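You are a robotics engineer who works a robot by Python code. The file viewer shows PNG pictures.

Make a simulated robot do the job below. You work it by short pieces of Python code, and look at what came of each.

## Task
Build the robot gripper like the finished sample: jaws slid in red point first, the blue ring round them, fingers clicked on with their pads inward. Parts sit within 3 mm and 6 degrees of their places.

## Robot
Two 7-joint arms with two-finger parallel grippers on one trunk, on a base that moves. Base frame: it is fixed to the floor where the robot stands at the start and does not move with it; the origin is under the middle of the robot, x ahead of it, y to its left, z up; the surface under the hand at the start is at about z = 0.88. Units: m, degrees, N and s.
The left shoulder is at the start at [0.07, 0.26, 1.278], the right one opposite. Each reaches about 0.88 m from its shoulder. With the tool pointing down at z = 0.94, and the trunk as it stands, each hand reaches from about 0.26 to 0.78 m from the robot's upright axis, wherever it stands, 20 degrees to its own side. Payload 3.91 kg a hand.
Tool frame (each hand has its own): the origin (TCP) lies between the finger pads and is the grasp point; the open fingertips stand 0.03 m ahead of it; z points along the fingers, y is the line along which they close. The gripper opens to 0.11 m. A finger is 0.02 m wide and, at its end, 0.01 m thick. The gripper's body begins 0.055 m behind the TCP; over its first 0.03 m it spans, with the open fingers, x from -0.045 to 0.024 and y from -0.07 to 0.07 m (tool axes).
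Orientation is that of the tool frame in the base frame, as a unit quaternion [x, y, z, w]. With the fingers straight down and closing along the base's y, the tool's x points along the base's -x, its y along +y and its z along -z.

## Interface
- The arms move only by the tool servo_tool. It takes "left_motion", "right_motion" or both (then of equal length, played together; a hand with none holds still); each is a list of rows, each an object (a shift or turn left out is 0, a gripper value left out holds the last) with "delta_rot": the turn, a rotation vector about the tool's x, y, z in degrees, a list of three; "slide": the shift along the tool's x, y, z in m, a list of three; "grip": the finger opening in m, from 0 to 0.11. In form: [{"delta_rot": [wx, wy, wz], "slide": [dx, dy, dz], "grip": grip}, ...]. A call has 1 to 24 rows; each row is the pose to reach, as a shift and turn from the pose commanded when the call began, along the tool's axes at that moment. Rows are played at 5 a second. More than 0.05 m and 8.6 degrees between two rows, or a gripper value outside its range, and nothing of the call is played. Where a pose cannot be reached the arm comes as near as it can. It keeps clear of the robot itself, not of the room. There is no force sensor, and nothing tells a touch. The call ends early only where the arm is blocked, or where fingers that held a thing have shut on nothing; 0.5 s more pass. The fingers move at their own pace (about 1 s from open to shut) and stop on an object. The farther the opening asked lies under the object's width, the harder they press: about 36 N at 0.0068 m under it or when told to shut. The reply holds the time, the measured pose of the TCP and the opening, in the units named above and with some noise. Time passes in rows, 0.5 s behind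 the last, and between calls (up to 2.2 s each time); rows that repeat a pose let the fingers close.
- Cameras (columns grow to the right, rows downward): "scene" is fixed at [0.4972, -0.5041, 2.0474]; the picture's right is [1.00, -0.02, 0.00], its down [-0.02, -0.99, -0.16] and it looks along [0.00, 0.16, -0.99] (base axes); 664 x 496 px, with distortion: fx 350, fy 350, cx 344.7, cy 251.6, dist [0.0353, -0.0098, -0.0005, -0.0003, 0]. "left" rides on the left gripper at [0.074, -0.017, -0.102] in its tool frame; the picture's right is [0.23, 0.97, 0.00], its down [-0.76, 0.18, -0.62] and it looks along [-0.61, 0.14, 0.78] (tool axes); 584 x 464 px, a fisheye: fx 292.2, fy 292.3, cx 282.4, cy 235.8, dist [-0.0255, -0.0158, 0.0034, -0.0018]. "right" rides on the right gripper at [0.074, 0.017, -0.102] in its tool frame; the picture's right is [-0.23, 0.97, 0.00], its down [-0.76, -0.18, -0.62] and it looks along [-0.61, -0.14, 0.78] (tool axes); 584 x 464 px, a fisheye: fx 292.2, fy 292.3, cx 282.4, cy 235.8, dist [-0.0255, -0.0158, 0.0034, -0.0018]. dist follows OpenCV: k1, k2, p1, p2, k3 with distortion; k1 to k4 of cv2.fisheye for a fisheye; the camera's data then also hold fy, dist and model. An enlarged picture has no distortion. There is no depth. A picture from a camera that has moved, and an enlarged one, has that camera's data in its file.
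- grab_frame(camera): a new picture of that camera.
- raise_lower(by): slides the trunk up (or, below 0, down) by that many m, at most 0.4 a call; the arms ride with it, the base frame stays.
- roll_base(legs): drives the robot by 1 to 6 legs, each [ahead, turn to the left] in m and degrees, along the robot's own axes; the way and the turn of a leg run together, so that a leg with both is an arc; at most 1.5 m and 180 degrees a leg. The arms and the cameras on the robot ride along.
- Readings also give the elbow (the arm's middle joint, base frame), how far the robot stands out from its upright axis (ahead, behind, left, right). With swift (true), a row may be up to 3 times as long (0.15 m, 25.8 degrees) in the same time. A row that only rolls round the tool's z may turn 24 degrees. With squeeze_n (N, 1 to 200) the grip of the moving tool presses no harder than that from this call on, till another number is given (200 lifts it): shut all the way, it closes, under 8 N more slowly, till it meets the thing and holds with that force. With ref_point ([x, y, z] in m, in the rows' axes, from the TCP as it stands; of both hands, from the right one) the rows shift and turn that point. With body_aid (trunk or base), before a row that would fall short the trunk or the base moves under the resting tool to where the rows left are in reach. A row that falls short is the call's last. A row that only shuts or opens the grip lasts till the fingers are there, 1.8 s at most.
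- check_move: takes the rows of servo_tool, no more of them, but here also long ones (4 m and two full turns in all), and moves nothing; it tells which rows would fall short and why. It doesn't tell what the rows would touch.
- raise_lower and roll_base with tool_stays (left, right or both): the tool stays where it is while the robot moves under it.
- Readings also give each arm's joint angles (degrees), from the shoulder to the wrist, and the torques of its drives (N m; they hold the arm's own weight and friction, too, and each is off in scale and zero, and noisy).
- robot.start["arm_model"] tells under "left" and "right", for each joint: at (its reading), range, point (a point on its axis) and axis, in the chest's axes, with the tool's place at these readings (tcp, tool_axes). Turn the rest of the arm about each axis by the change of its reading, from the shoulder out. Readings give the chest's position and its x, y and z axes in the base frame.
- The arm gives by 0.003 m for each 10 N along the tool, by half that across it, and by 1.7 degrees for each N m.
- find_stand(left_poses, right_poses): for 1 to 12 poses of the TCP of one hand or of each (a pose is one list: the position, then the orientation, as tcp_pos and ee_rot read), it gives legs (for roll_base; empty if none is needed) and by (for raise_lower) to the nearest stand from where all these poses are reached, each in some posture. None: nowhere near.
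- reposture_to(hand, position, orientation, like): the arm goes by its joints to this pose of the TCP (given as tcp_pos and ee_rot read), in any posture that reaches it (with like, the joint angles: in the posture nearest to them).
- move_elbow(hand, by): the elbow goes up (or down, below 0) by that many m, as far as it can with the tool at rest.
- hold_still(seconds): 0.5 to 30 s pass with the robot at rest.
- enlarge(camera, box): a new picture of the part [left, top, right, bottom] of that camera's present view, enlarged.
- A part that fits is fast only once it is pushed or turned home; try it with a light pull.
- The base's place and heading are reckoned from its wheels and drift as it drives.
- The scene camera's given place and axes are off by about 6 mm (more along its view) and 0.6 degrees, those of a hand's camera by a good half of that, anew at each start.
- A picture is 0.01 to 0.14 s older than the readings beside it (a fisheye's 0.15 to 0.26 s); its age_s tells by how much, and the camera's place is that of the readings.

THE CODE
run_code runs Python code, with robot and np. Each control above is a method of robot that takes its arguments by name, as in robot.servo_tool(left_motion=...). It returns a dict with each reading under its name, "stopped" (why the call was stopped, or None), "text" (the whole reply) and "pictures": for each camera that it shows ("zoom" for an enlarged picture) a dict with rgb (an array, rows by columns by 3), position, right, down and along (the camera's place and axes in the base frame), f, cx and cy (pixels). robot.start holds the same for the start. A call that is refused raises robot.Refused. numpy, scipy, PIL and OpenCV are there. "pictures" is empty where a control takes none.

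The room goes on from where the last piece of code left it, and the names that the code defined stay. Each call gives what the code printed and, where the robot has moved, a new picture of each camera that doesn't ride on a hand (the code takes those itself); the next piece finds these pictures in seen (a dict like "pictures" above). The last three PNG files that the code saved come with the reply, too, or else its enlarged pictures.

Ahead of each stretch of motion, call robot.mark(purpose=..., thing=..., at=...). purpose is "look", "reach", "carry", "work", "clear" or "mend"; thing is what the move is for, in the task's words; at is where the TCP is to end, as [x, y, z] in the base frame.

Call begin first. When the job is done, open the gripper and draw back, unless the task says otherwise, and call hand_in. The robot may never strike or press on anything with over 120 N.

Request:
begin()

```text
The code runs in /workdir/runs/start0.
t: 0.0
left_tcp_pos: [0.4573, -0.0148, 1.2628]
left_ee_rot: [0.001, 1.0, 0.001, -0.001]
left_width: 0.1096
left_joint angles: [146.1, -5.8, -124.2, 94.6, -42.7, 52.4, -164.0]
left_joint torques: [15.85, 7.06, 3.31, -5.4, -0.08, -0.06, 0.01]
left_elbow: [0.2917, 0.1925, 1.5798]
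right_tcp_pos: [0.3515, -0.4382, 1.1722]
right_ee_rot: [0.0, 1.0, 0.0, 0.0]
right_width: 0.1099
right_joint angles: [-11.0, 127.7, 15.6, 131.8, -64.5, 27.6, 147.1]
right_joint torques: [8.86, 12.85, 4.89, -4.1, -0.2, 0.07, 0.07]
right_elbow: [0.1446, -0.5532, 1.5093]
trunk travel left (down, up): [-0.788, 0.152]
robot x, y, heading: [0.0017, -0.0012, 0.1]
stands out: [0.507, 0.284, 0.323, 0.638]
chest position: [0.0003, 0.0006, 1.2782]
chest axes: [[1.0, 0.0, -0.0001], [0.0, 1.0, 0.0002], [0.0001, -0.0002, 1.0]]
at 0 s; pictures: scene
```

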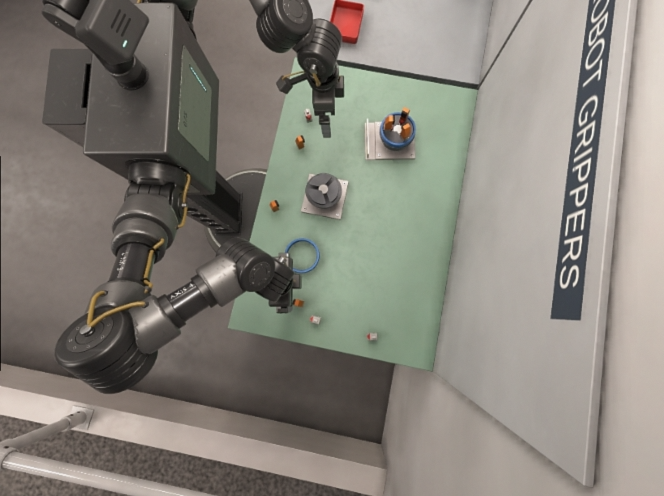

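```python
from PIL import Image
import cv2
print(robot.start.keys())
print(robot.start['arm_model'])
def save(p,name):
    Image.fromarray(p['rgb']).save(name)
z=robot.enlarge(camera='scene',box=[350,90,440,170]); p=z['pictures']['zoom']; print({k:v for k,v in p.items() if k!='rgb'}, p['rgb'].shape); save(p,'a.png'); Z_sample=p
z=robot.enlarge(camera='scene',box=[285,155,365,230]); p=z['pictures']['zoom']; save(p,'b.png'); Z_body=p
z=robot.enlarge(camera='scene',box=[220,60,480,380]); p=z['pictures']['zoom']; save(p,'c.png'); Z_all=p
print(z['text'])
```

```text
dict_keys(['stopped', 'text', 't', 'left_tcp_pos', 'left_ee_rot', 'left_width', 'left_joint angles', 'left_joint torques', 'left_elbow', 'right_tcp_pos', 'right_ee_rot', 'right_width', 'right_joint angles', 'right_joint torques', 'right_elbow', 'trunk travel left (down, up)', 'robot x, y, heading', 'stands out', 'chest position', 'chest axes', 'pictures', 'arm_model'])
{'left': {'at': [146.14, -5.82, -124.23, 94.65, -42.66, 52.42, -164.04], 'range': [[-66.0, 170.0], [-23.0, 147.0], [-147.0, 147.0], [2.0, 144.0], [-84.0, 84.0], [-115.0, 115.0], [-172.0, 172.0]], 'point': [[0.0698, 0.1881, 0.0], [0.0698, 0.2604, 0.0], [0.1328, 0.2489, 0.0938], [0.2926, 0.1966, 0.3008], [0.3976, 0.0031, 0.2213], [0.4567, -0.0138, 0.174], [0.4567, -0.0138, 0.119]], 'axis': [[0.0, -1.0, 0.0002], [-0.8305, 0.0001, 0.5571], [-0.5542, 0.1012, -0.8262], [0.7184, 0.5596, -0.4133], [-0.5865, 0.1675, -0.7925], [0.2746, 0.9616, 0.0], [0.0001, -0.0001, 1.0]], 'slides': [False, False, False, False, False, False, False], 'tcp': [0.4567, -0.0138, -0.016], 'tool_axes': [[-1.0, -0.0003, 0.0001], [-0.0003, 1.0, 0.0001], [-0.0001, 0.0001, -1.0]]}, 'right': {'at': [-11.05, 127.68, 15.56, 131.75, -64.45, 27.63, 147.15], 'range': [[-66.0, 170.0], [-23.0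, 147.0], [-147.0, 147.0], [2.0, 144.0], [-84.0, 84.0], [-115.0, 115.0], [-172.0, 172.0]], 'point': [[0.0698, -0.1875, 0.0001], [0.0698, -0.2599, 0.0001], [0.0831, -0.3497, 0.0683], [0.1447, -0.5542, 0.2279], [0.3204, -0.4185, 0.1537], [0.3506, -0.4379, 0.085], [0.3506, -0.4379, 0.03]], 'axis': [[0.0, -1.0, 0.0002], [-0.9815, 0.0, 0.1915], [0.117, -0.7914, 0.6001], [-0.1173, 0.589, 0.7996], [0.744, -0.4812, 0.4636], [0.5429, 0.8398, 0.0004], [0.0001, 0.0004, -1.0]], 'slides': [False, False, False, False, False, False, False], 'tcp': [0.3506, -0.4379, -0.105], 'tool_axes': [[-1.0, 0.0005, -0.0001], [0.0005, 1.0, 0.0004], [0.0001, 0.0004, -1.0]]}}
{'position': array([ 0.4972, -0.5041,  2.0474]), 'right': array([ 0.9999, -0.0154,  0.    ]), 'down': array([-0.0152, -0.9876, -0.156 ]), 'along': array([ 0.0024,  0.1559, -0.9878]), 'f': 2201.3, 'cx': 16.9, 'cy': 1008.6, 'age_s': 0.083} (498, 664, 3)
1.57 times; it has an f, cx and cy of its own
at 0 s; pictures: a.png, b.png, c.png
```

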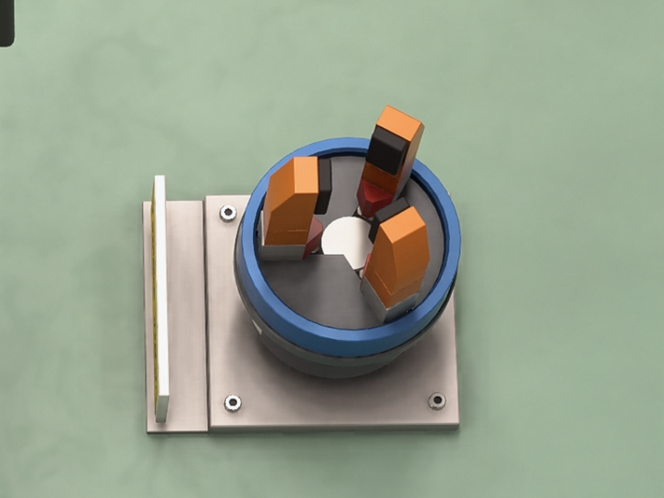

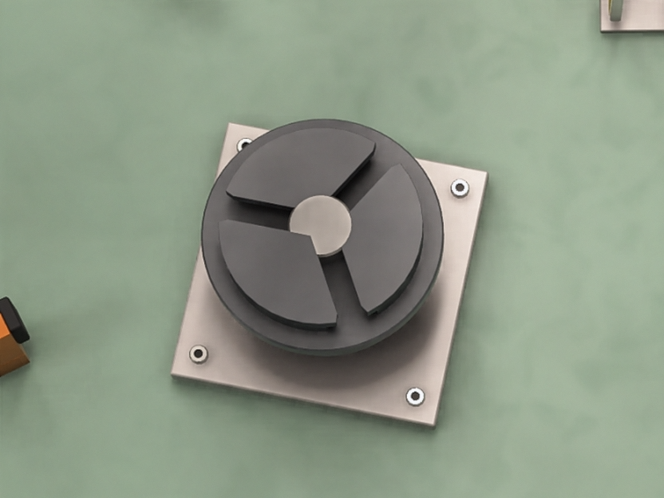

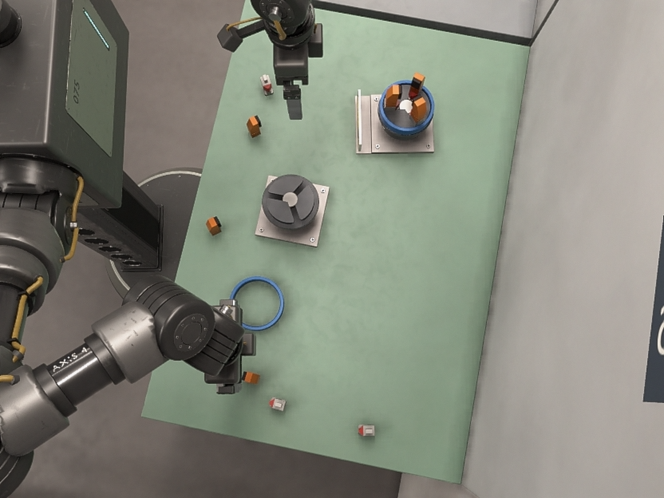

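```python
def zoom(cam,cx,cy,hw,hh=None):
    hh=hh or hw*0.75
    z=robot.enlarge(camera=cam,box=[cx-hw,cy-hh,cx+hw,cy+hh]); return z['pictures']['zoom']
pts={'j1':(308,115),'f1':(299,141),'f2':(274,205),'f3':(299,303),'j2':(315,320),'j3':(372,337)}
ZS={}
for k,(u,v) in pts.items():
    ZS[k]=zoom('scene',u,v,20)
    print(k,ZS[k]['f'],ZS[k]['cx'],ZS[k]['cy'],ZS[k]['rgb'].shape)
def grid(ims,n):
    rows=[np.hstack(ims[i:i+n]) for i in range(0,len(ims),n)]
    return np.vstack(rows)
Image.fromarray(grid([ZS[k]['rgb'] for k in ['j1','j2','j3','f1','f2','f3']],3)).save('a.png')
L0=robot.grab_frame(camera='left')['pictures']['left']; R0=robot.grab_frame(camera='right')['pictures']['right']
print({k:v for k,v in L0.items() if k!='rgb'}); print({k:v for k,v in R0.items() if k!='rgb'})
save(L0,'b.png'); save(R0,'c.png')
```

```text
j1 5537.0 908.4 2396.0 (498, 664, 3)
f1 5537.0 1051.4 1990.0 (498, 664, 3)
f2 5537.0 1447.3 983.8 (498, 664, 3)
f3 5537.0 1054.0 -563.2 (498, 664, 3)
j2 5537.0 801.2 -832.0 (498, 664, 3)
j3 5537.0 -99.1 -1099.5 (498, 664, 3)
{'position': array([ 0.3828, -0.0322,  1.3642]), 'right': array([-0.2265,  0.9741, -0.001 ]), 'down': array([0.762 , 0.1778, 0.6227]), 'along': array([ 0.6067,  0.1402, -0.7825]), 'f': 292.2, 'cx': 282.4, 'cy': 235.8, 'fy': 292.3, 'dist': array([-0.0255, -0.0158,  0.0034, -0.0018]), 'model': 'fisheye', 'age_s': 0.232}
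{'position': array([ 0.2784, -0.4214,  1.2752]), 'right': array([0.2286, 0.9735, 0.0018]), 'down': array([ 0.7599, -0.1796,  0.6247]), 'along': array([ 0.6085, -0.1414, -0.7809]), 'f': 292.2, 'cx': 282.4, 'cy': 235.8, 'fy': 292.3, 'dist': array([-0.0255, -0.0158,  0.0034, -0.0018]), 'model': 'fisheye', 'age_s': 0.181}
at 0 s; pictures: a.png, b.png, c.png
```

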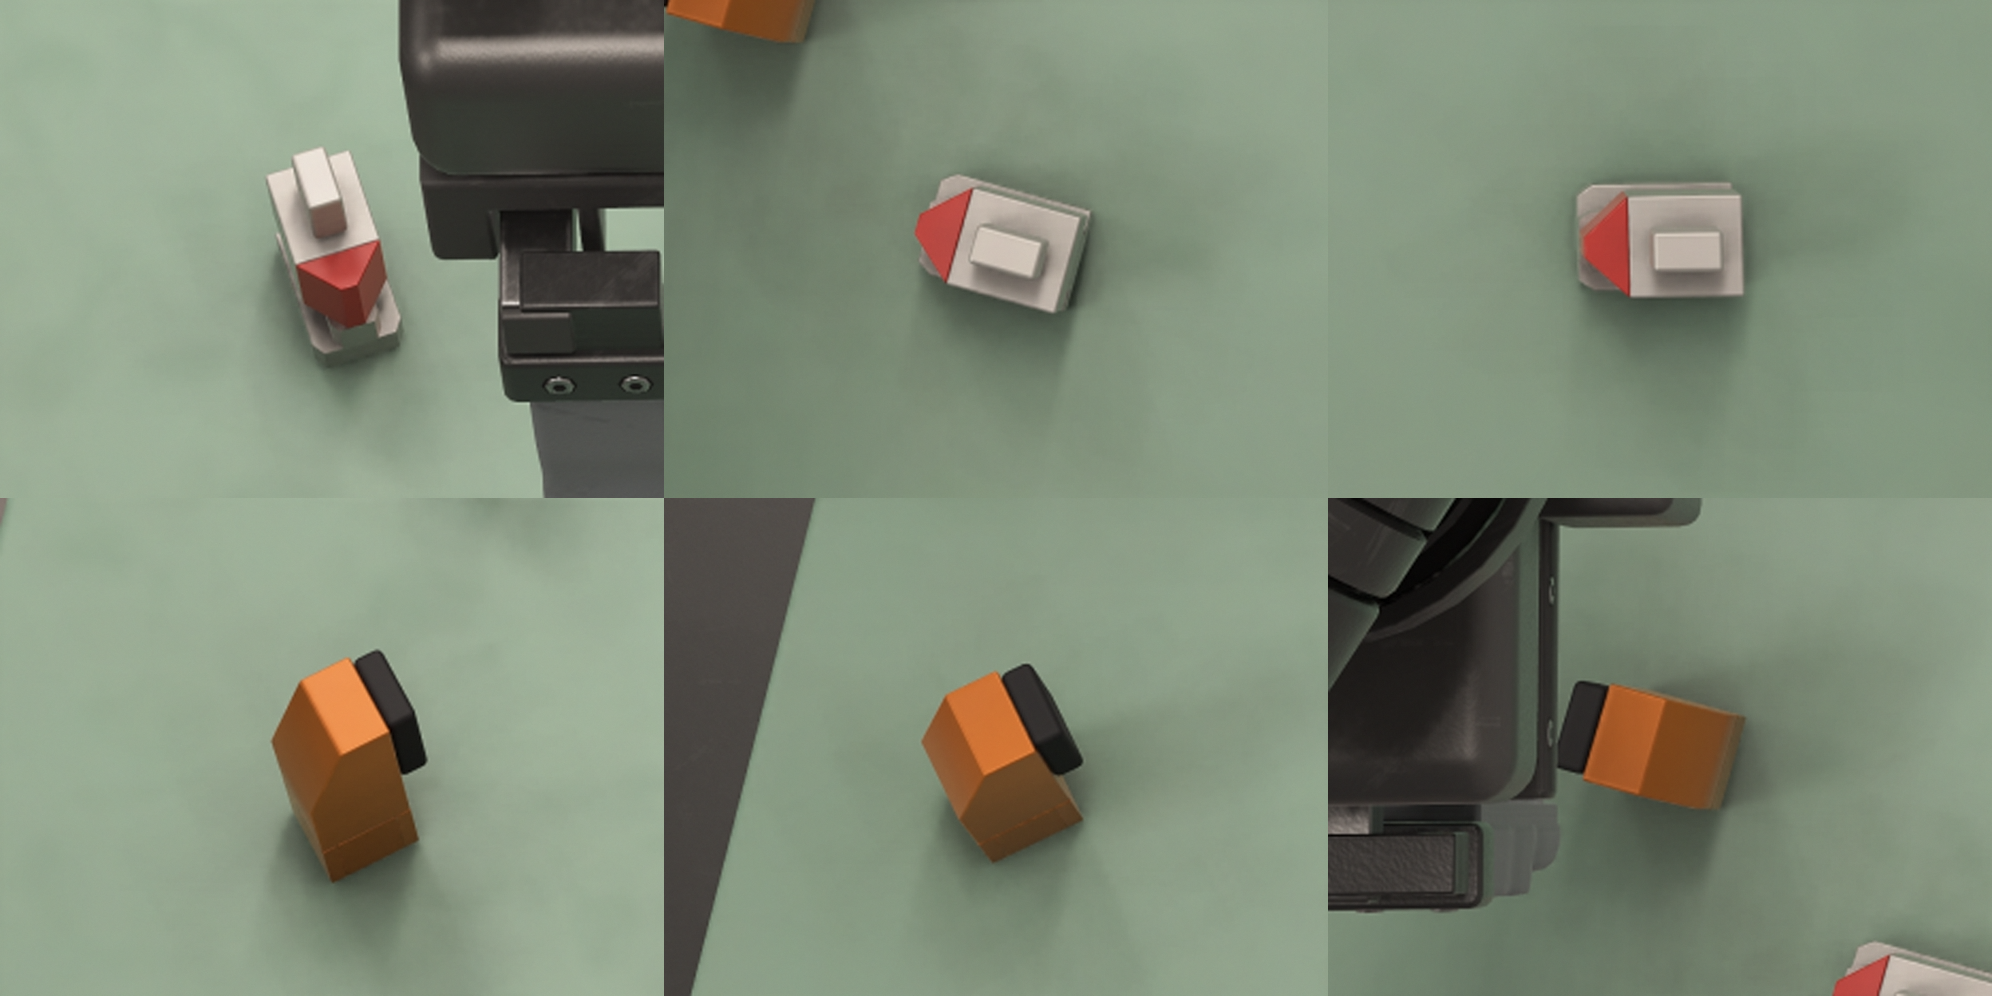

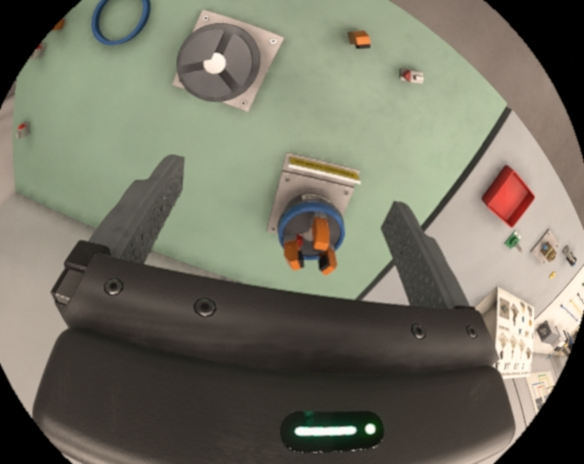

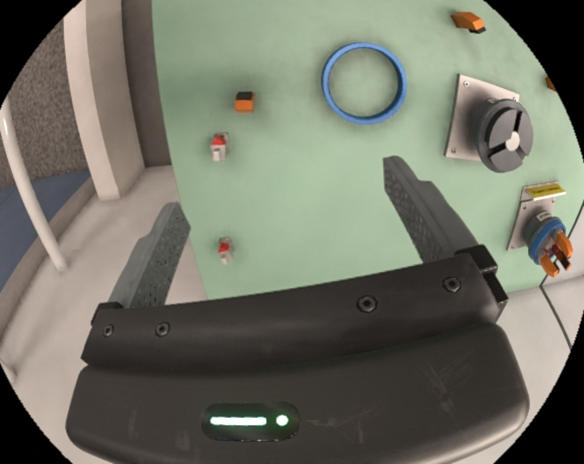

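```python
LZ_sample=zoom('left',313,220,70,65); LZ_body=zoom('left',226,60,66,55); RZ_body=zoom('right',492,125,60,55); RZ_sample=zoom('right',540,230,43,55)
for p in (LZ_sample,LZ_body,RZ_body,RZ_sample): print({k:v for k,v in p.items() if k!='rgb'},p['rgb'].shape)
Image.fromarray(grid([p['rgb'] for p in (LZ_sample,LZ_body,RZ_body,RZ_sample)],2)).resize((1752,1392),Image.LANCZOS).save('a.png')
LZ_j1=zoom('left',412,76,25,20);LZ_f1=zoom('left',360,39,25,20)
RZ_j2=zoom('right',220,147,28,22);RZ_j3=zoom('right',225,250,28,22);RZ_f3=zoom('right',245,101,28,22);RZ_f2=zoom('right',468,24,28,22)
Image.fromarray(grid([p['rgb'] for p in (LZ_j1,RZ_j2,RZ_j3,LZ_f1,RZ_f2,RZ_f3)],3)).save('b.png')
```

```text
{'position': array([ 0.3828, -0.0322,  1.3642]), 'right': array([-0.2265,  0.9741, -0.001 ]), 'down': array([0.762 , 0.1778, 0.6227]), 'along': array([ 0.6067,  0.1402, -0.7825]), 'f': 1143.0, 'cx': 159.7, 'cy': 360.3, 'age_s': 0.232} (584, 584, 3)
{'position': array([ 0.3828, -0.0322,  1.3642]), 'right': array([-0.2265,  0.9741, -0.001 ]), 'down': array([0.762 , 0.1778, 0.6227]), 'along': array([ 0.6067,  0.1402, -0.7825]), 'f': 803.0, 'cx': 523.4, 'cy': 938.0, 'age_s': 0.232} (584, 584, 3)
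{'position': array([ 0.2784, -0.4214,  1.2752]), 'right': array([0.2286, 0.9735, 0.0018]), 'down': array([ 0.7599, -0.1796,  0.6247]), 'along': array([ 0.6085, -0.1414, -0.7809]), 'f': 302.7, 'cx': -65.2, 'cy': 648.9, 'age_s': 0.181} (584, 584, 3)
{'position': array([ 0.2784, -0.4214,  1.2752]), 'right': array([0.2286, 0.9735, 0.0018]), 'down': array([ 0.7599, -0.1796,  0.6247]), 'along': array([ 0.6085, -0.1414, -0.7809]), 'f': 563.5, 'cx': -523.8, 'cy': 314.7, 'age_s': 0.181} (584, 584, 3)
at 0 s; pictures: a.png, b.png
```

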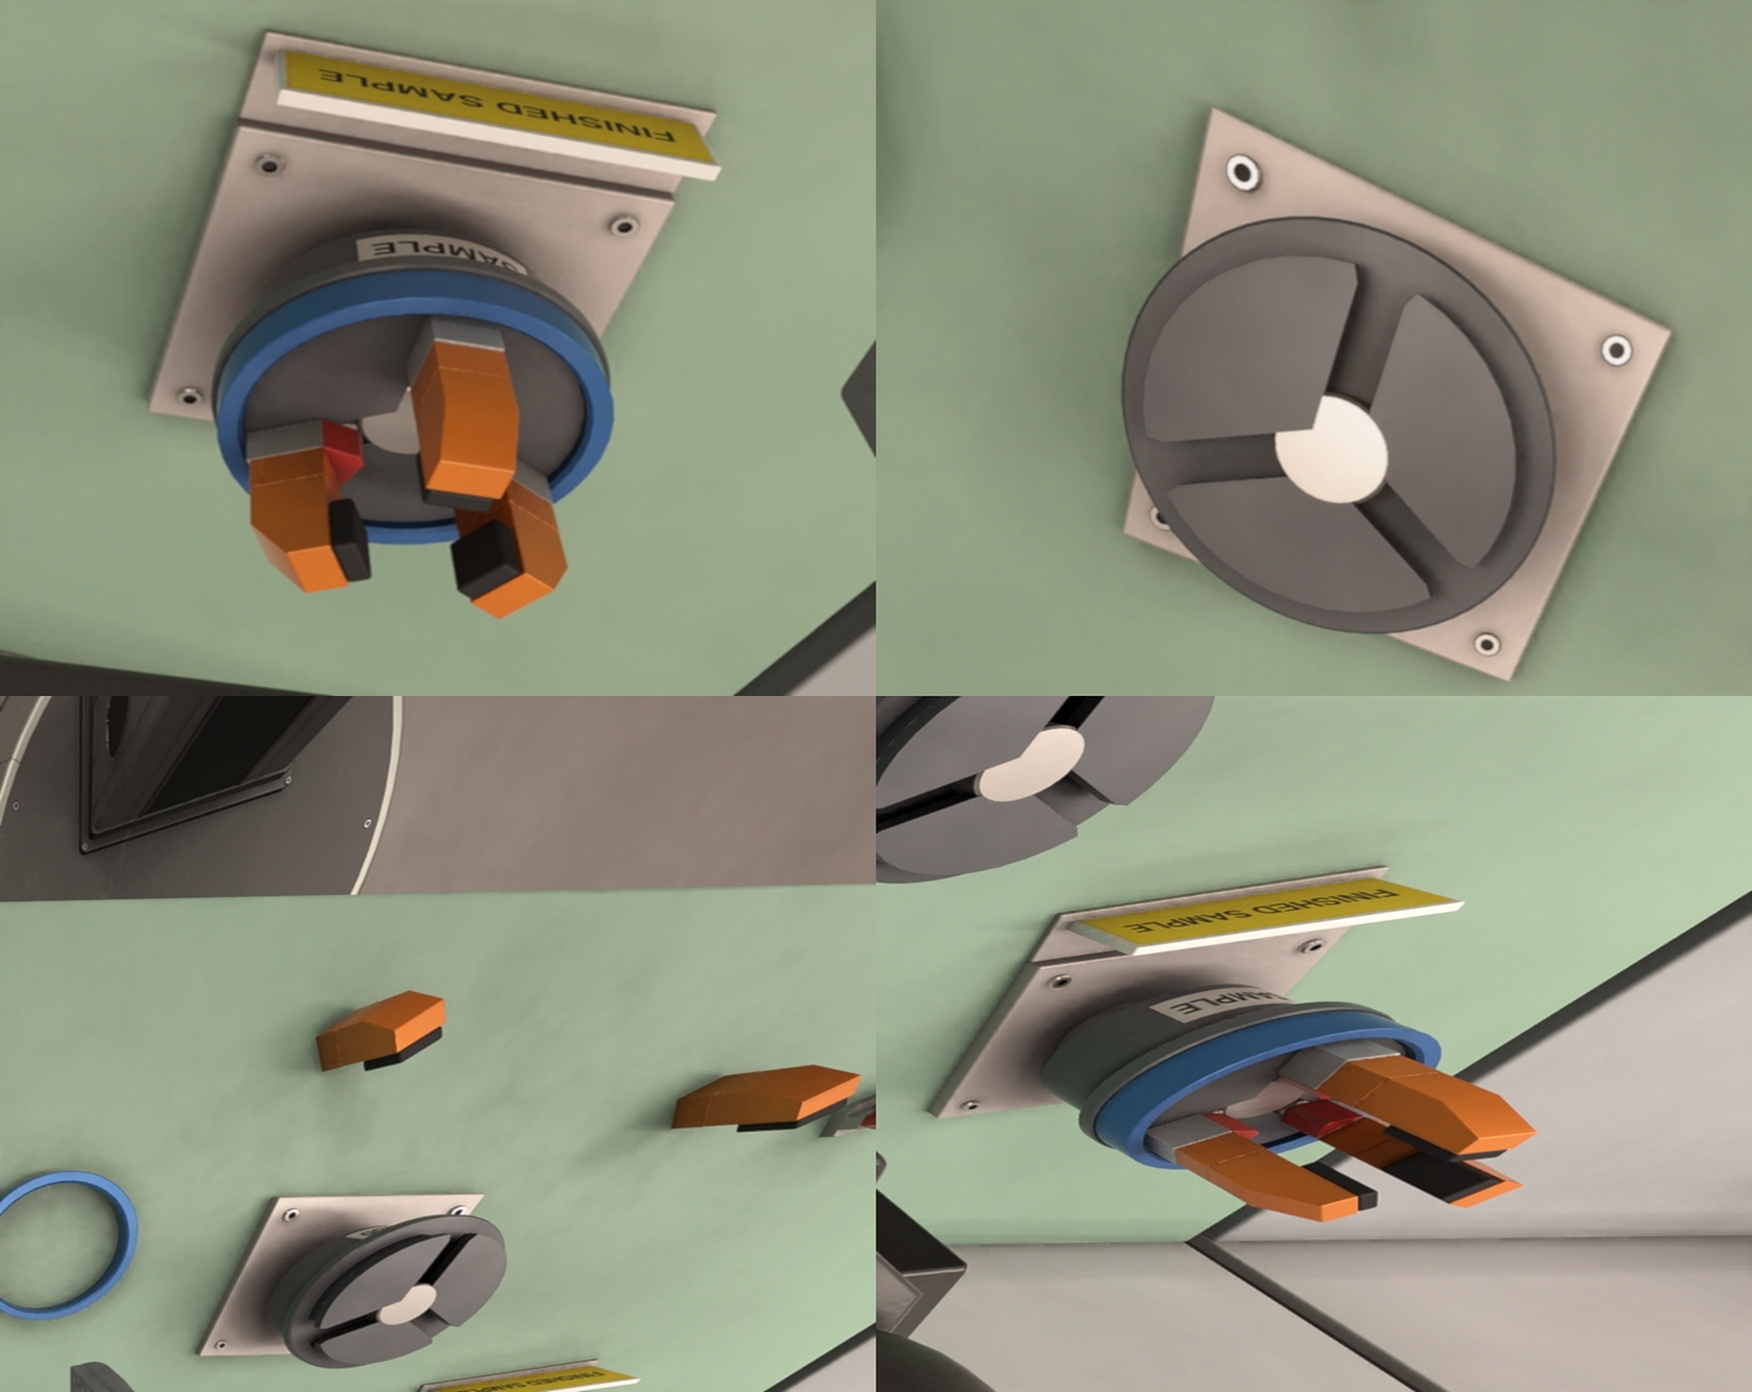

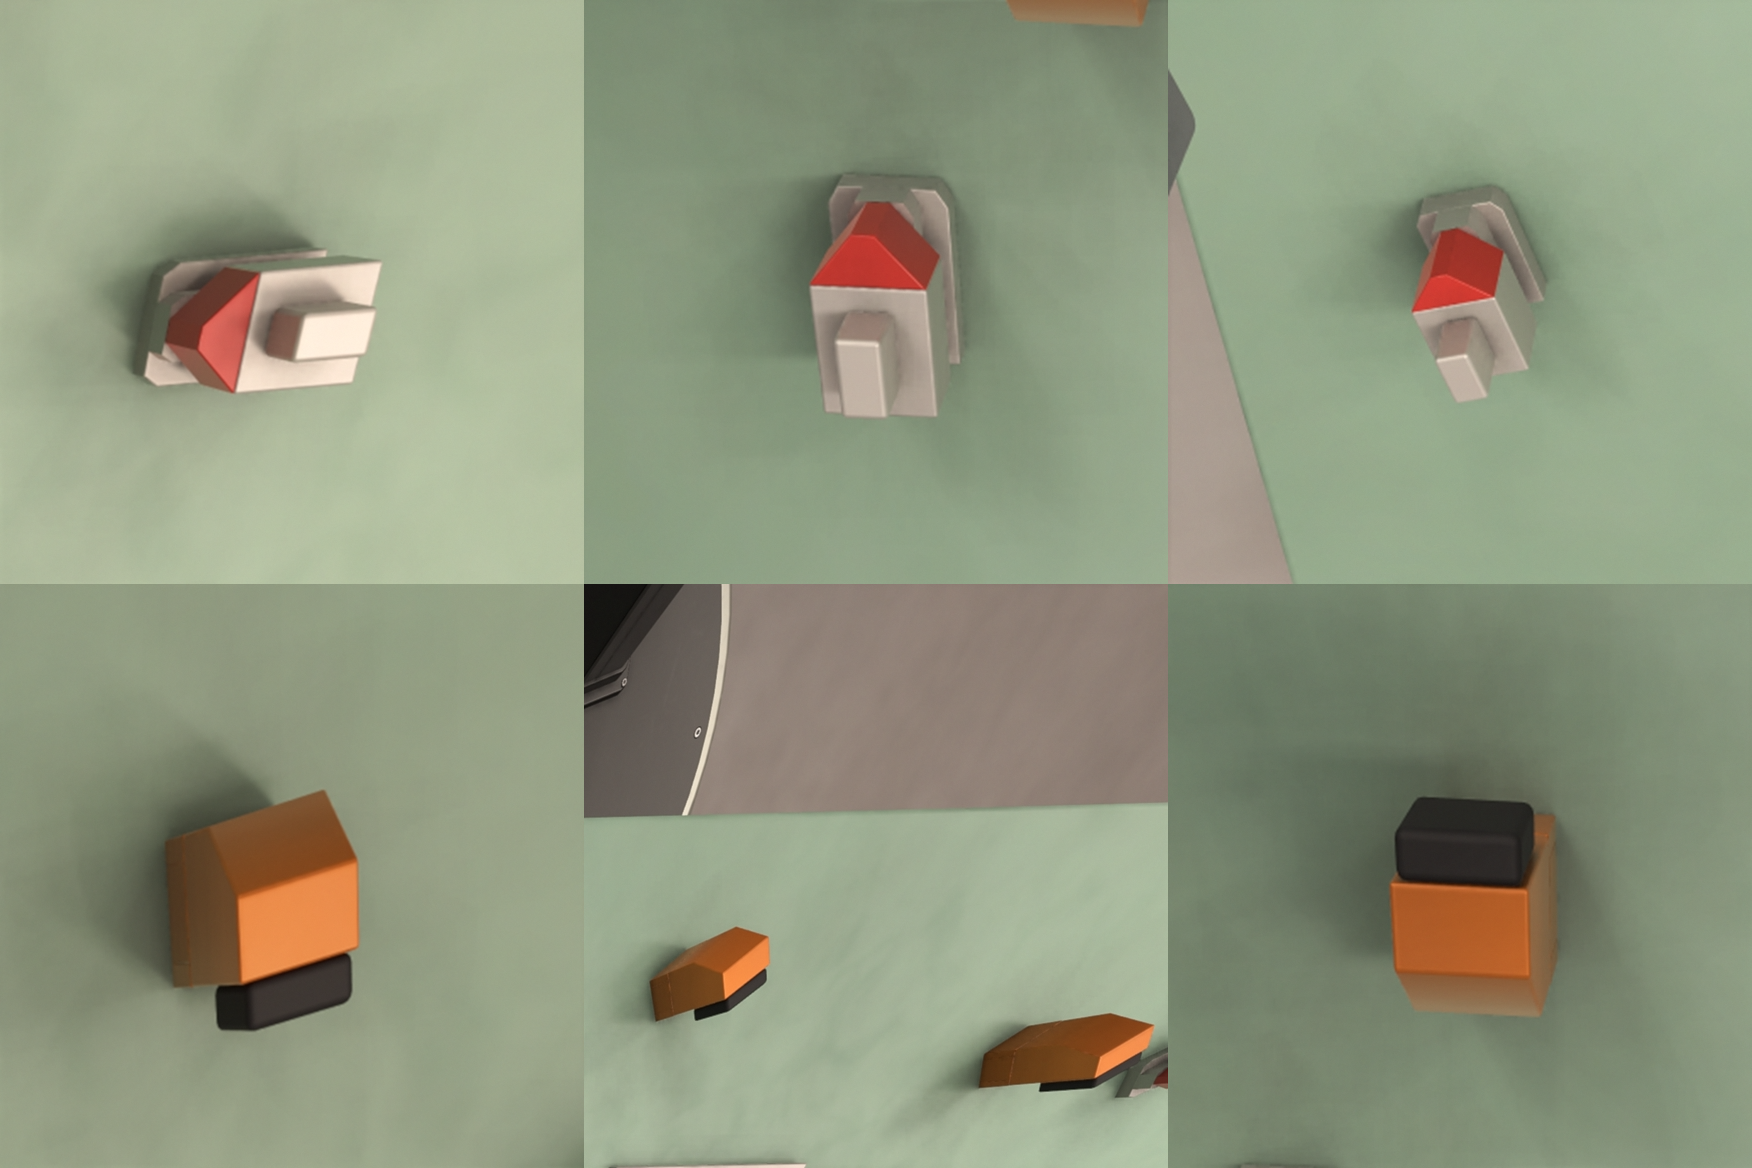

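```python
import time
RZ_body=zoom('right',500,133,32,32); print(RZ_body['f'],RZ_body['cx'],RZ_body['cy'])
RZ_body2=zoom('right',503,138,12,12); print(RZ_body2['f'],RZ_body2['cx'],RZ_body2['cy'])
SZ_body=zoom('scene',324,191,27,20); print(SZ_body['f'])
LZ_body2=zoom('left',218,63,40,38); print(LZ_body2['f'])
def up(p,s=2): 
    a=p['rgb'] if isinstance(p,dict) else p
    return cv2.resize(a,None,fx=s,fy=s,interpolation=cv2.INTER_CUBIC)
def gam(a,g=0.6): return (255*(a/255.)**g).astype(np.uint8)
Image.fromarray(gam(np.hstack([up(RZ_body,1.5),up(RZ_body2,1.5)]))).save('a.png')
Image.fromarray(gam(up(SZ_body))).save('b.png')
Image.fromarray(gam(up(LZ_body2))).save('c.png')
```

```text
917.7 -708.7 775.7
2178.6 -1984.8 1304.4
4310.3
1250.2
at 0 s; pictures: a.png, b.png, c.png
```

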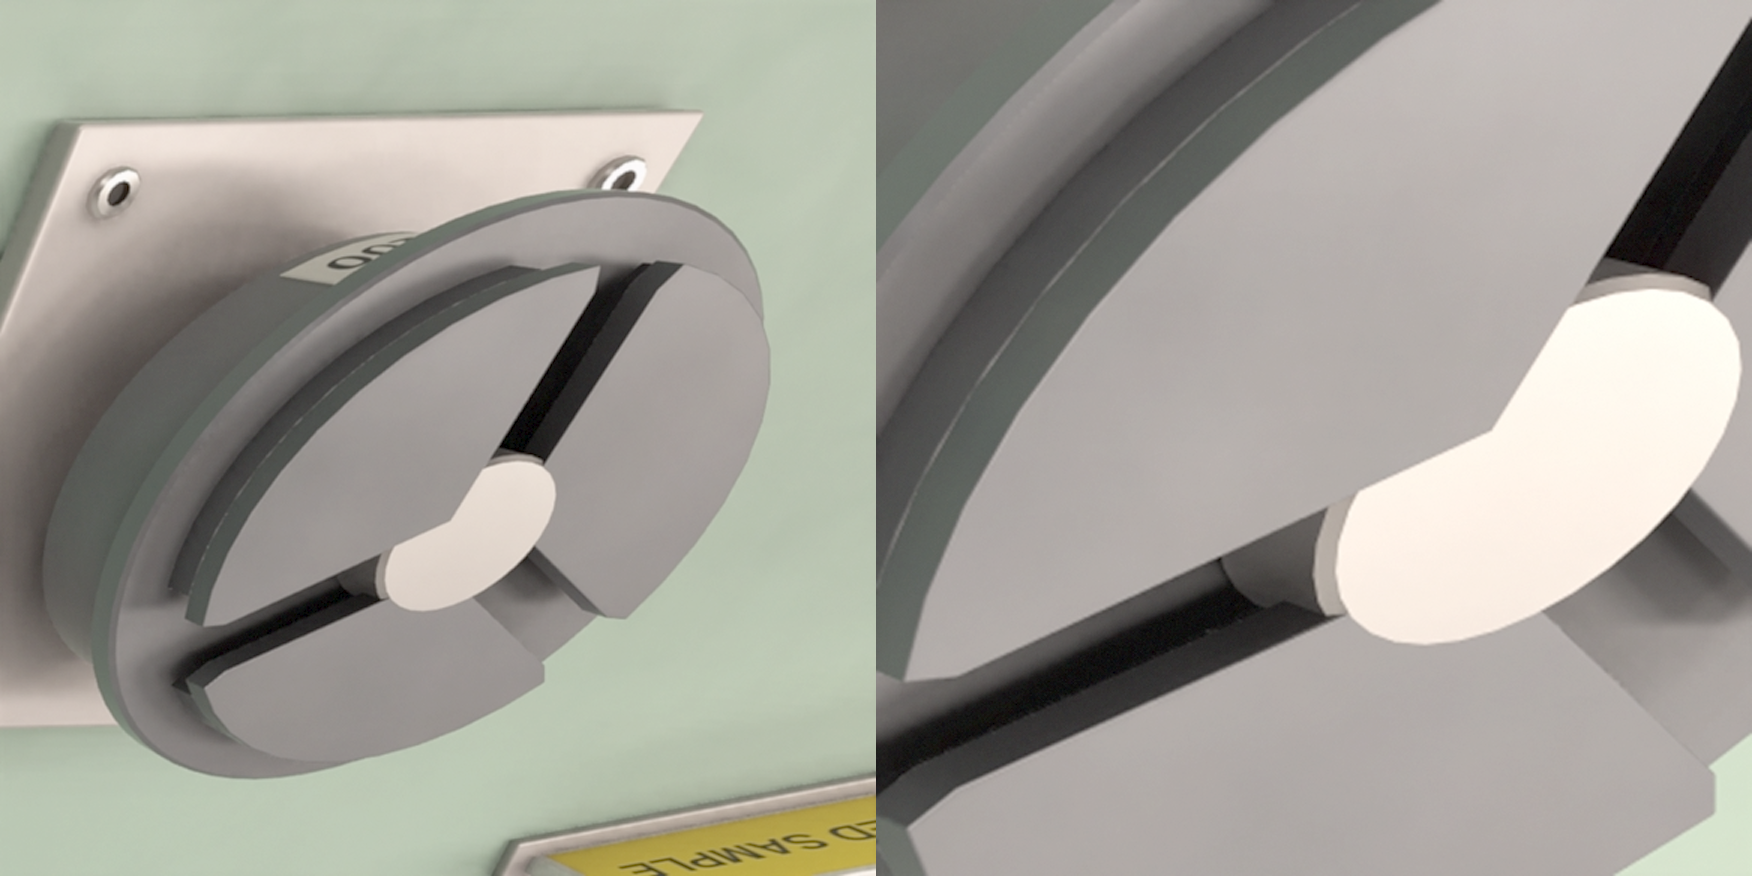

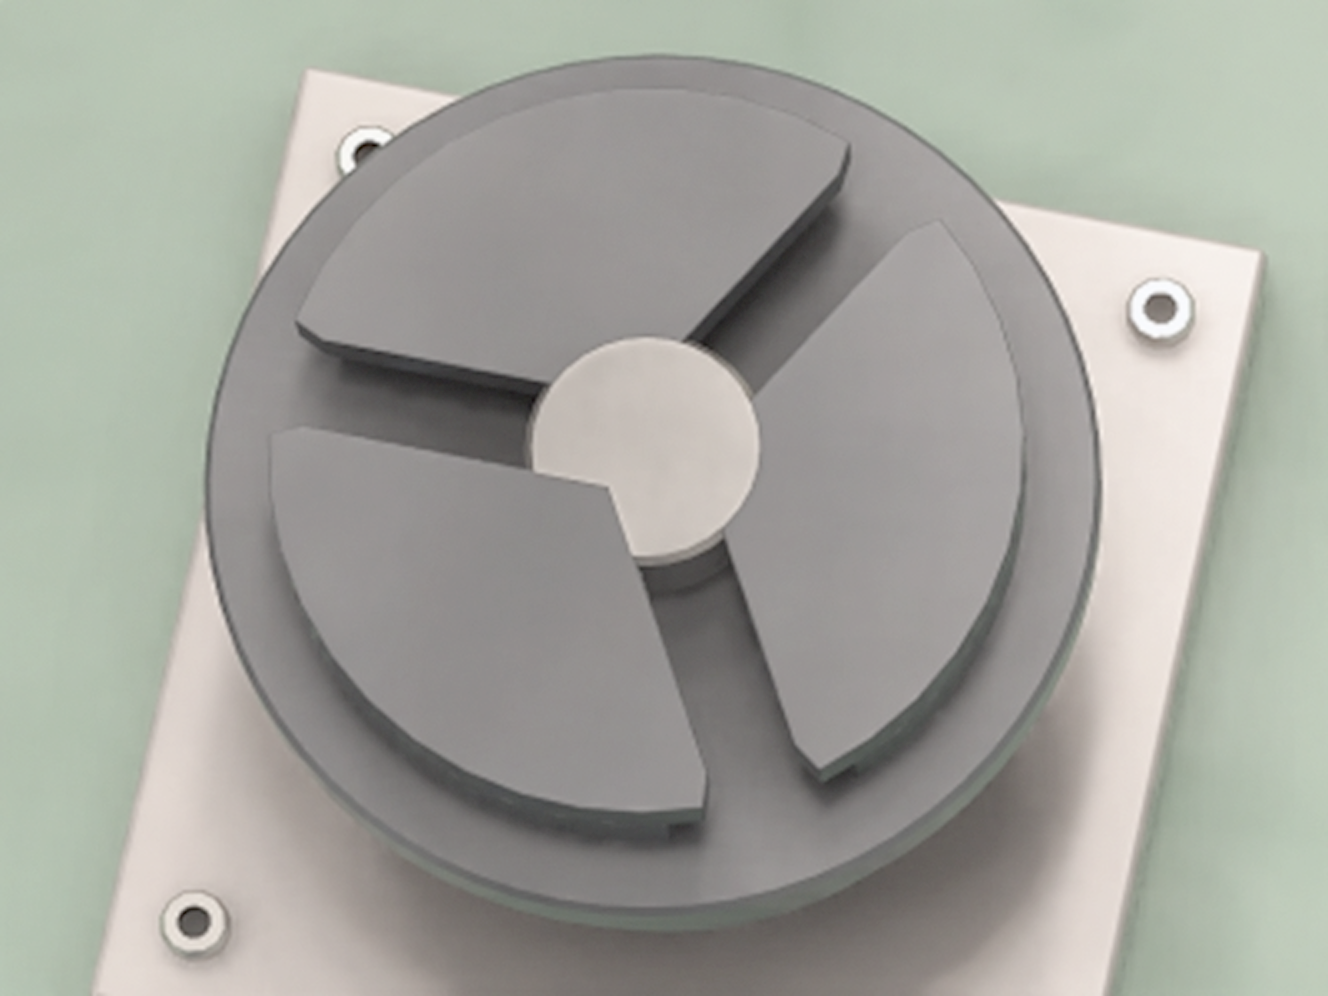

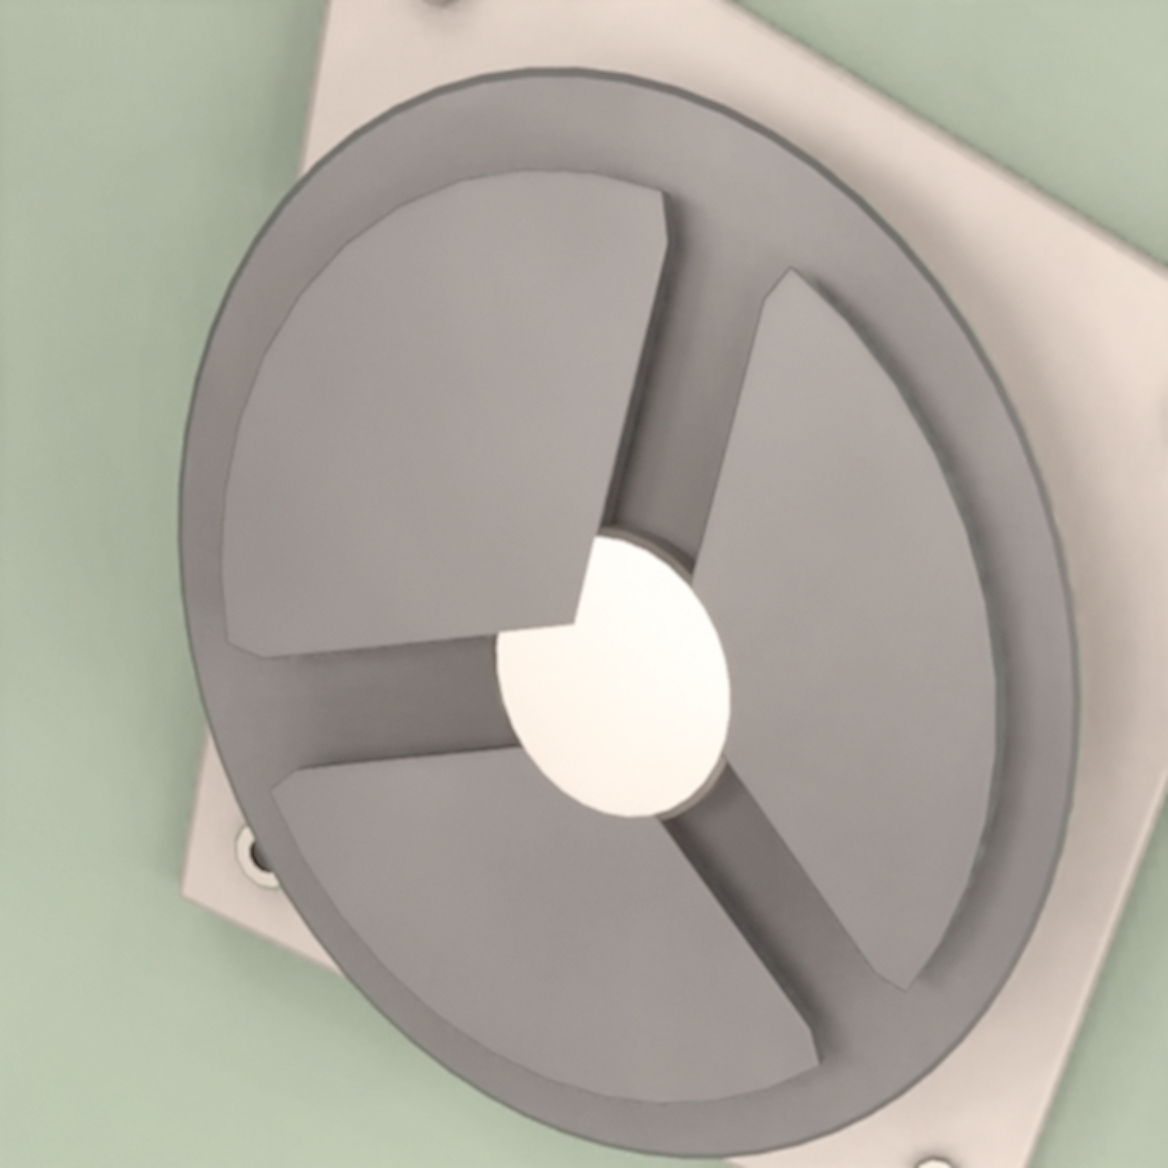

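```python
from scipy.spatial.transform import Rotation as Rot
from scipy.optimize import least_squares
np.set_printoptions(precision=4,suppress=True,linewidth=160)
def camR(p):
    M=np.array([p['right'],p['down'],p['along']],float).T
    U,_,Vt=np.linalg.svd(M); return U@Vt
def ray(p,u,v):
    d=camR(p)@np.array([(u-p['cx'])/p['f'],(v-p['cy'])/p['f'],1]); return np.array(p['position'],float),d/np.linalg.norm(d)
def un(uv,s,off=(0,0)): return ((uv[0]-off[0]+.5)/s-.5,(uv[1]-off[1]+.5)/s-.5)
obs=[]
def add(cam,p,s,d,off=(0,0)):
    for k,uv in d.items(): obs.append((cam,p,k,un(uv,s,off)))
add('S',SZ_body,2,dict(n=(609,487),A1o=(297,320),A1i=(323,341),A2o=(271,435),A2i=(302,427),B1i=(706,773),B1o=(702,806),B2i=(794,742),B2o=(818,767),C2o=(850,144),C2i=(839,174),C1i=(909,232),C1o=(940,220),bTL=(367,155),bTR=(1161,308),bBL=(193,921),pTL=(307,70),pTR=(1264,252)))
add('S',Z_body,1,dict(bBR=(415,396.5),pBL=(172,375),pBR=(435,424)))
add('L',LZ_body2,2,dict(n=(574,623),A2o=(662,191),A2i=(667,243),A1o=(790,267),A1i=(764,300),B1o=(228,641),B1i=(262,658),B2i=(300,770),B2o=(272,791),C1i=(810,1029),C1o=(818,1063),C2i=(876,970),C2o=(906,989)))
add('L',LZ_body,1.5,dict(bBL=(1242.5,172.5),bTL=(1617,350),bTR=(1487,645),pBL=(1213,108),pTL=(1671,331),pTR=(1509,682),pBR=(1124,531)),(876,0))
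add('R',RZ_body,1.5,dict(n=(451,520),A2o=(599,265),A2i=(596,288),A1o=(683,264),A1i=(661,286),B1o=(202,626),B1i=(224,624),B2i=(224,668),B2o=(204,685),C1i=(544,662),C1o=(544,681),C2i=(608,616),C2o=(626,618),bBL=(118,193),pBL=(78,125),pTL=(703,113)))
# jaws: block top corners: fl (front-left, seen along the point), fr, bl, br
add('S',ZS['j1'],1,dict(j1fr=(298,265),j1fl=(380,241),j1br=(267,176),j1bl=(348,152)))
add('L',LZ_j1,1,dict(j1fr=(260,272),j1fl=(236,392),j1br=(381,262),j1bl=(353,382)))
add('S',ZS['j2'],1,dict(j2fr=(973,188),j2fl=(947,283),j2br=(1084,218),j2bl=(1058,313)),(664,0))
add('R',RZ_j2,1,dict(j2fr=(926,290),j2fl=(811,286),j2br=(937,416),j2bl=(825,411)),(584,0))
add('S',ZS['j3'],1,dict(j3fr=(1628,197),j3fl=(1630,296),j3br=(1741,195),j3bl=(1743,294)),(1328,0))
add('R',RZ_j3,1,dict(j3fr=(1494,297),j3fl=(1413,311),j3br=(1527,370)),(1168,0))
# fingers: top face corners
add('S',ZS['f1'],1,dict(f1fl=(350,658),f1fr=(389,733),f1bl=(303,681),f1br=(341,756)),(0,498))
add('L',LZ_f1,1,dict(f1fl=(357,947),f1fr=(241,984),f1bl=(357,859),f1br=(239,895)),(0,584))
add('S',ZS['f3'],1,dict(f3fr=(1610,684),f3fl=(1584,778),f3br=(1666,699),f3bl=(1640,794)),(1328,498))
add('R',RZ_f3,1,dict(f3fr=(1527,886),f3fl=(1392,881),f3br=(1529,976),f3bl=(1396,972)),(1168,584))
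add('S',Z_sample,1,dict(sTL=(228,212),sBL=(233,402.5),sBR=(437.5,400.5)))
add('L',LZ_sample,1.5,dict(sTL=(624,227),sBL=(269.5,166),sBR=(189.5,398)))
add('R',RZ_sample,1.5,dict(sTL=(1314,946),sBL=(1061,981),sBR=(971,1106)),(876,696))
names=sorted({o[2] for o in obs if sum(1 for q in obs if q[2]==o[2])>1})
def tri(rs):
    A=np.zeros((3,3));b=np.zeros(3)
    for o,d in rs:
        M=np.eye(3)-np.outer(d,d);A+=M;b+=M@o
    return np.linalg.solve(A,b)
X0=np.array([tri([ray(o[1],*o[3]) for o in obs if o[2]==k]) for k in names])
ci={'S':0,'L':1,'R':2}
def proj(p,X,c=np.zeros(6)):
    R=camR(p); o=np.array(p['position'])+R@c[:3]; R=R@Rot.from_rotvec(c[3:]).as_matrix()
    Y=(np.asarray(X)-o)@R
    return np.stack([p['cx']+p['f']*Y[...,0]/Y[...,2],p['cy']+p['f']*Y[...,1]/Y[...,2]],-1)
sig=np.array([[.004,.004,.008,.006,.006,.006],[.002,.002,.003,.004,.004,.004],[.002,.002,.003,.004,.004,.004]])
def res(x):
    C=x[:18].reshape(3,6);X=x[18:].reshape(-1,3);r=[(C/sig).ravel()]
    for cam,p,k,uv in obs:
        if k in names: r.append((proj(p,X[names.index(k)],C[ci[cam]])-uv)/0.8)
    return np.concatenate(r)
s=least_squares(res,np.r_[np.zeros(18),X0.ravel()],x_scale=1e-3,loss='soft_l1')
C=s.x[:18].reshape(3,6);X=dict(zip(names,s.x[18:].reshape(-1,3)))
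print(C, np.sqrt(np.mean(s.fun[18:]**2)),np.abs(s.fun).max())
for k in names: print(k,X[k])
```

```text
[[ 0.0263 -0.0018 -0.0161  0.0041 -0.0194  0.0055]
 [-0.0006 -0.0272 -0.0093 -0.0895 -0.0001 -0.0027]
 [ 0.0012  0.0006  0.0022 -0.0005 -0.0024  0.0056]] 15.608210700908794 123.34843202794673
A1i [ 0.394  -0.0982  0.956 ]
A1o [ 0.3905 -0.0954  0.9554]
A2i [ 0.3913 -0.1101  0.9555]
A2o [ 0.3869 -0.111   0.9551]
B1i [ 0.4455 -0.1597  0.9554]
B1o [ 0.4448 -0.1642  0.955 ]
B2i [ 0.4572 -0.1555  0.9545]
B2o [ 0.4603 -0.1592  0.955 ]
C1i [ 0.4731 -0.0849  0.9556]
C1o [ 0.4774 -0.0834  0.9558]
C2i [ 0.4637 -0.0766  0.9559]
C2o [ 0.4652 -0.0722  0.9557]
bBL [ 0.3667 -0.1566  0.8809]
bTL [ 0.3922 -0.0456  0.8874]
bTR [ 0.5057 -0.07    0.8836]
f1bl [0.348  0.0801 0.9382]
f1br [0.3563 0.0642 0.9349]
f1fl [0.358  0.0858 0.937 ]
f1fr [0.3668 0.0698 0.9339]
f3bl [ 0.3497 -0.4944  0.9251]
f3br [ 0.3549 -0.4753  0.925 ]
f3fl [ 0.3381 -0.491   0.9241]
f3fr [ 0.3433 -0.472   0.9241]
j1bl [0.387  0.1952 0.9176]
j1br [0.369  0.1869 0.9208]
j1fl [0.3938 0.1756 0.9146]
j1fr [0.3756 0.1675 0.9177]
j2bl [ 0.4154 -0.5538  0.9014]
j2br [ 0.4209 -0.5346  0.9016]
j2fl [ 0.3928 -0.547   0.903 ]
j2fr [ 0.3982 -0.5279  0.903 ]
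j3br [ 0.6034 -0.5868  0.9034]
j3fl [ 0.5803 -0.6064  0.9025]
j3fr [ 0.5804 -0.5868  0.9028]
n [ 0.4324 -0.1197  0.9558]
pBL [ 0.3539 -0.1653  0.8757]
pBR [ 0.4596 -0.1958  0.8749]
pTL [ 0.3832 -0.0311  0.8814]
pTR [ 0.5206 -0.0602  0.879 ]
sBL [0.6325 0.0339 0.8808]
sBR [0.7425 0.0375 0.8676]
sTL [0.6333 0.1539 0.8761]
at 0 s; pictures: none, as the robot has not moved
```

```python
for i,k in enumerate(names):
    print(k,X0[i],[(o[0],np.round(proj(o[1],X0[i])-o[3],1).tolist()) for o in obs if o[2]==k])
```

```text
A1i [ 0.3882 -0.1034  0.956 ] [('S', [-10.2, -23.0]), ('L', [-13.5, 11.4]), ('R', [-18.4, -0.7])]
A1o [ 0.3847 -0.1006  0.9558] [('S', [-10.2, -22.1]), ('L', [-13.9, 13.5]), ('R', [-16.6, -2.3])]
A2i [ 0.3856 -0.1155  0.9559] [('S', [-9.7, -22.1]), ('L', [-13.0, 11.9]), ('R', [-17.3, -1.3])]
A2o [ 0.3812 -0.1165  0.9557] [('S', [-10.4, -21.9]), ('L', [-13.3, 14.2]), ('R', [-16.7, -2.1])]
B1i [ 0.4395 -0.1646  0.9561] [('S', [-6.1, -18.9]), ('L', [-9.4, 8.5]), ('R', [-12.8, -3.2])]
B1o [ 0.4389 -0.169   0.9559] [('S', [-6.4, -18.7]), ('L', [-9.3, 9.4]), ('R', [-12.6, -3.6])]
B2i [ 0.4512 -0.1602  0.9549] [('S', [-5.4, -18.8]), ('L', [-9.1, 7.0]), ('R', [-12.6, -2.9])]
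B2o [ 0.4544 -0.1638  0.9553] [('S', [-5.3, -18.8]), ('L', [-8.8, 6.4]), ('R', [-12.7, -2.5])]
C1i [ 0.4668 -0.0893  0.9548] [('S', [-6.4, -22.3]), ('L', [-11.3, 5.4]), ('R', [-15.2, -2.2])]
C1o [ 0.4711 -0.0878  0.9553] [('S', [-6.0, -22.6]), ('L', [-12.0, 6.0]), ('R', [-14.6, -3.4])]
C2i [ 0.4575 -0.0811  0.9555] [('S', [-6.9, -23.2]), ('L', [-12.8, 7.1]), ('R', [-15.3, -3.4])]
C2o [ 0.459  -0.0767  0.9553] [('S', [-6.9, -23.7]), ('L', [-13.1, 7.1]), ('R', [-15.4, -3.6])]
bBL [ 0.36   -0.1632  0.8861] [('S', [-21.5, -18.3]), ('L', [-7.1, 28.4]), ('R', [-7.4, -11.4])]
bTL [ 0.3754 -0.0501  0.8639] [('S', [-44.7, 5.1]), ('L', [-2.2, 35.7])]
bTR [ 0.4772 -0.0753  0.8469] [('S', [-85.3, 27.5]), ('L', [5.7, 54.2])]
f1bl [0.3325 0.1016 0.8655] [('S', [-15.2, 1.3]), ('L', [-6.6, 23.5])]
f1br [0.3425 0.0805 0.8709] [('S', [-12.9, 1.7]), ('L', [-4.3, 19.8])]
f1fl [0.3435 0.1087 0.8619] [('S', [-11.8, 2.0]), ('L', [-4.0, 17.7])]
f1fr [0.3539 0.0872 0.8682] [('S', [-9.2, 2.0]), ('L', [-2.3, 13.8])]
f3bl [ 0.3486 -0.4978  0.9194] [('S', [3.3, -5.1]), ('R', [-7.7, -2.7])]
f3br [ 0.3537 -0.4786  0.9193] [('S', [3.5, -6.7]), ('R', [-9.7, -2.5])]
f3fl [ 0.3369 -0.4945  0.9171] [('S', [3.1, -4.5]), ('R', [-7.1, -2.7])]
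f3fr [ 0.3421 -0.4754  0.9171] [('S', [3.4, -6.3]), ('R', [-9.5, -2.6])]
j1bl [0.3705 0.2725 0.764 ] [('S', [7.7, -8.8]), ('L', [-3.3, -11.2])]
j1br [0.3464 0.2762 0.744 ] [('S', [1.7, -1.2]), ('L', [-0.0, -2.3])]
j1fl [0.38   0.235  0.7852] [('S', [5.8, -5.4]), ('L', [-1.6, -8.1])]
j1fr [0.3576 0.2317 0.7779] [('S', [-0.4, 0.2]), ('L', [-0.0, 0.6])]
j2bl [ 0.4142 -0.5564  0.8999] [('S', [2.8, -4.1]), ('R', [-5.4, -1.8])]
j2br [ 0.4197 -0.5372  0.8999] [('S', [3.3, -5.4]), ('R', [-6.9, -1.9])]
j2fl [ 0.3918 -0.5499  0.9004] [('S', [3.4, -4.7]), ('R', [-6.6, -2.4])]
j2fr [ 0.3971 -0.5308  0.9002] [('S', [3.5, -5.4]), ('R', [-7.3, -2.3])]
j3br [ 0.5998 -0.5875  0.9063] [('S', [3.8, -8.9]), ('R', [-8.3, -1.1])]
j3fl [ 0.5771 -0.6071  0.9052] [('S', [4.3, -8.7]), ('R', [-8.5, -1.4])]
j3fr [ 0.5771 -0.5876  0.9055] [('S', [4.1, -8.9]), ('R', [-8.6, -1.3])]
n [ 0.4266 -0.1246  0.956 ] [('S', [-7.7, -21.3]), ('L', [-11.6, 9.6]), ('R', [-15.0, -3.0])]
pBL [ 0.3466 -0.1726  0.8803] [('S', [-10.4, -10.7]), ('L', [-6.2, 23.0]), ('R', [-10.7, -6.1])]
pBR [ 0.4668 -0.2038  0.8517] [('S', [-38.3, 9.3]), ('L', [9.8, 48.2])]
pTL [ 0.3716 -0.0399  0.8881] [('S', [-37.0, -17.7]), ('L', [-16.3, 42.7]), ('R', [2.0, -20.2])]
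pTR [ 0.4904 -0.0652  0.8383] [('S', [-91.5, 32.1]), ('L', [6.3, 56.1])]
sBL [0.6196 0.0395 0.8517] [('S', [-17.8, -6.4]), ('L', [14.7, -9.6]), ('R', [-20.6, 20.0])]
sBR [0.7321 0.045  0.8291] [('S', [-34.2, 0.6]), ('L', [27.6, 0.1]), ('R', [-25.0, 23.6])]
sTL [0.62   0.1578 0.8523] [('S', [-18.0, -7.8]), ('L', [7.7, 0.6]), ('R', [-23.7, 14.1])]
at 0 s; pictures: none, as the robot has not moved
```

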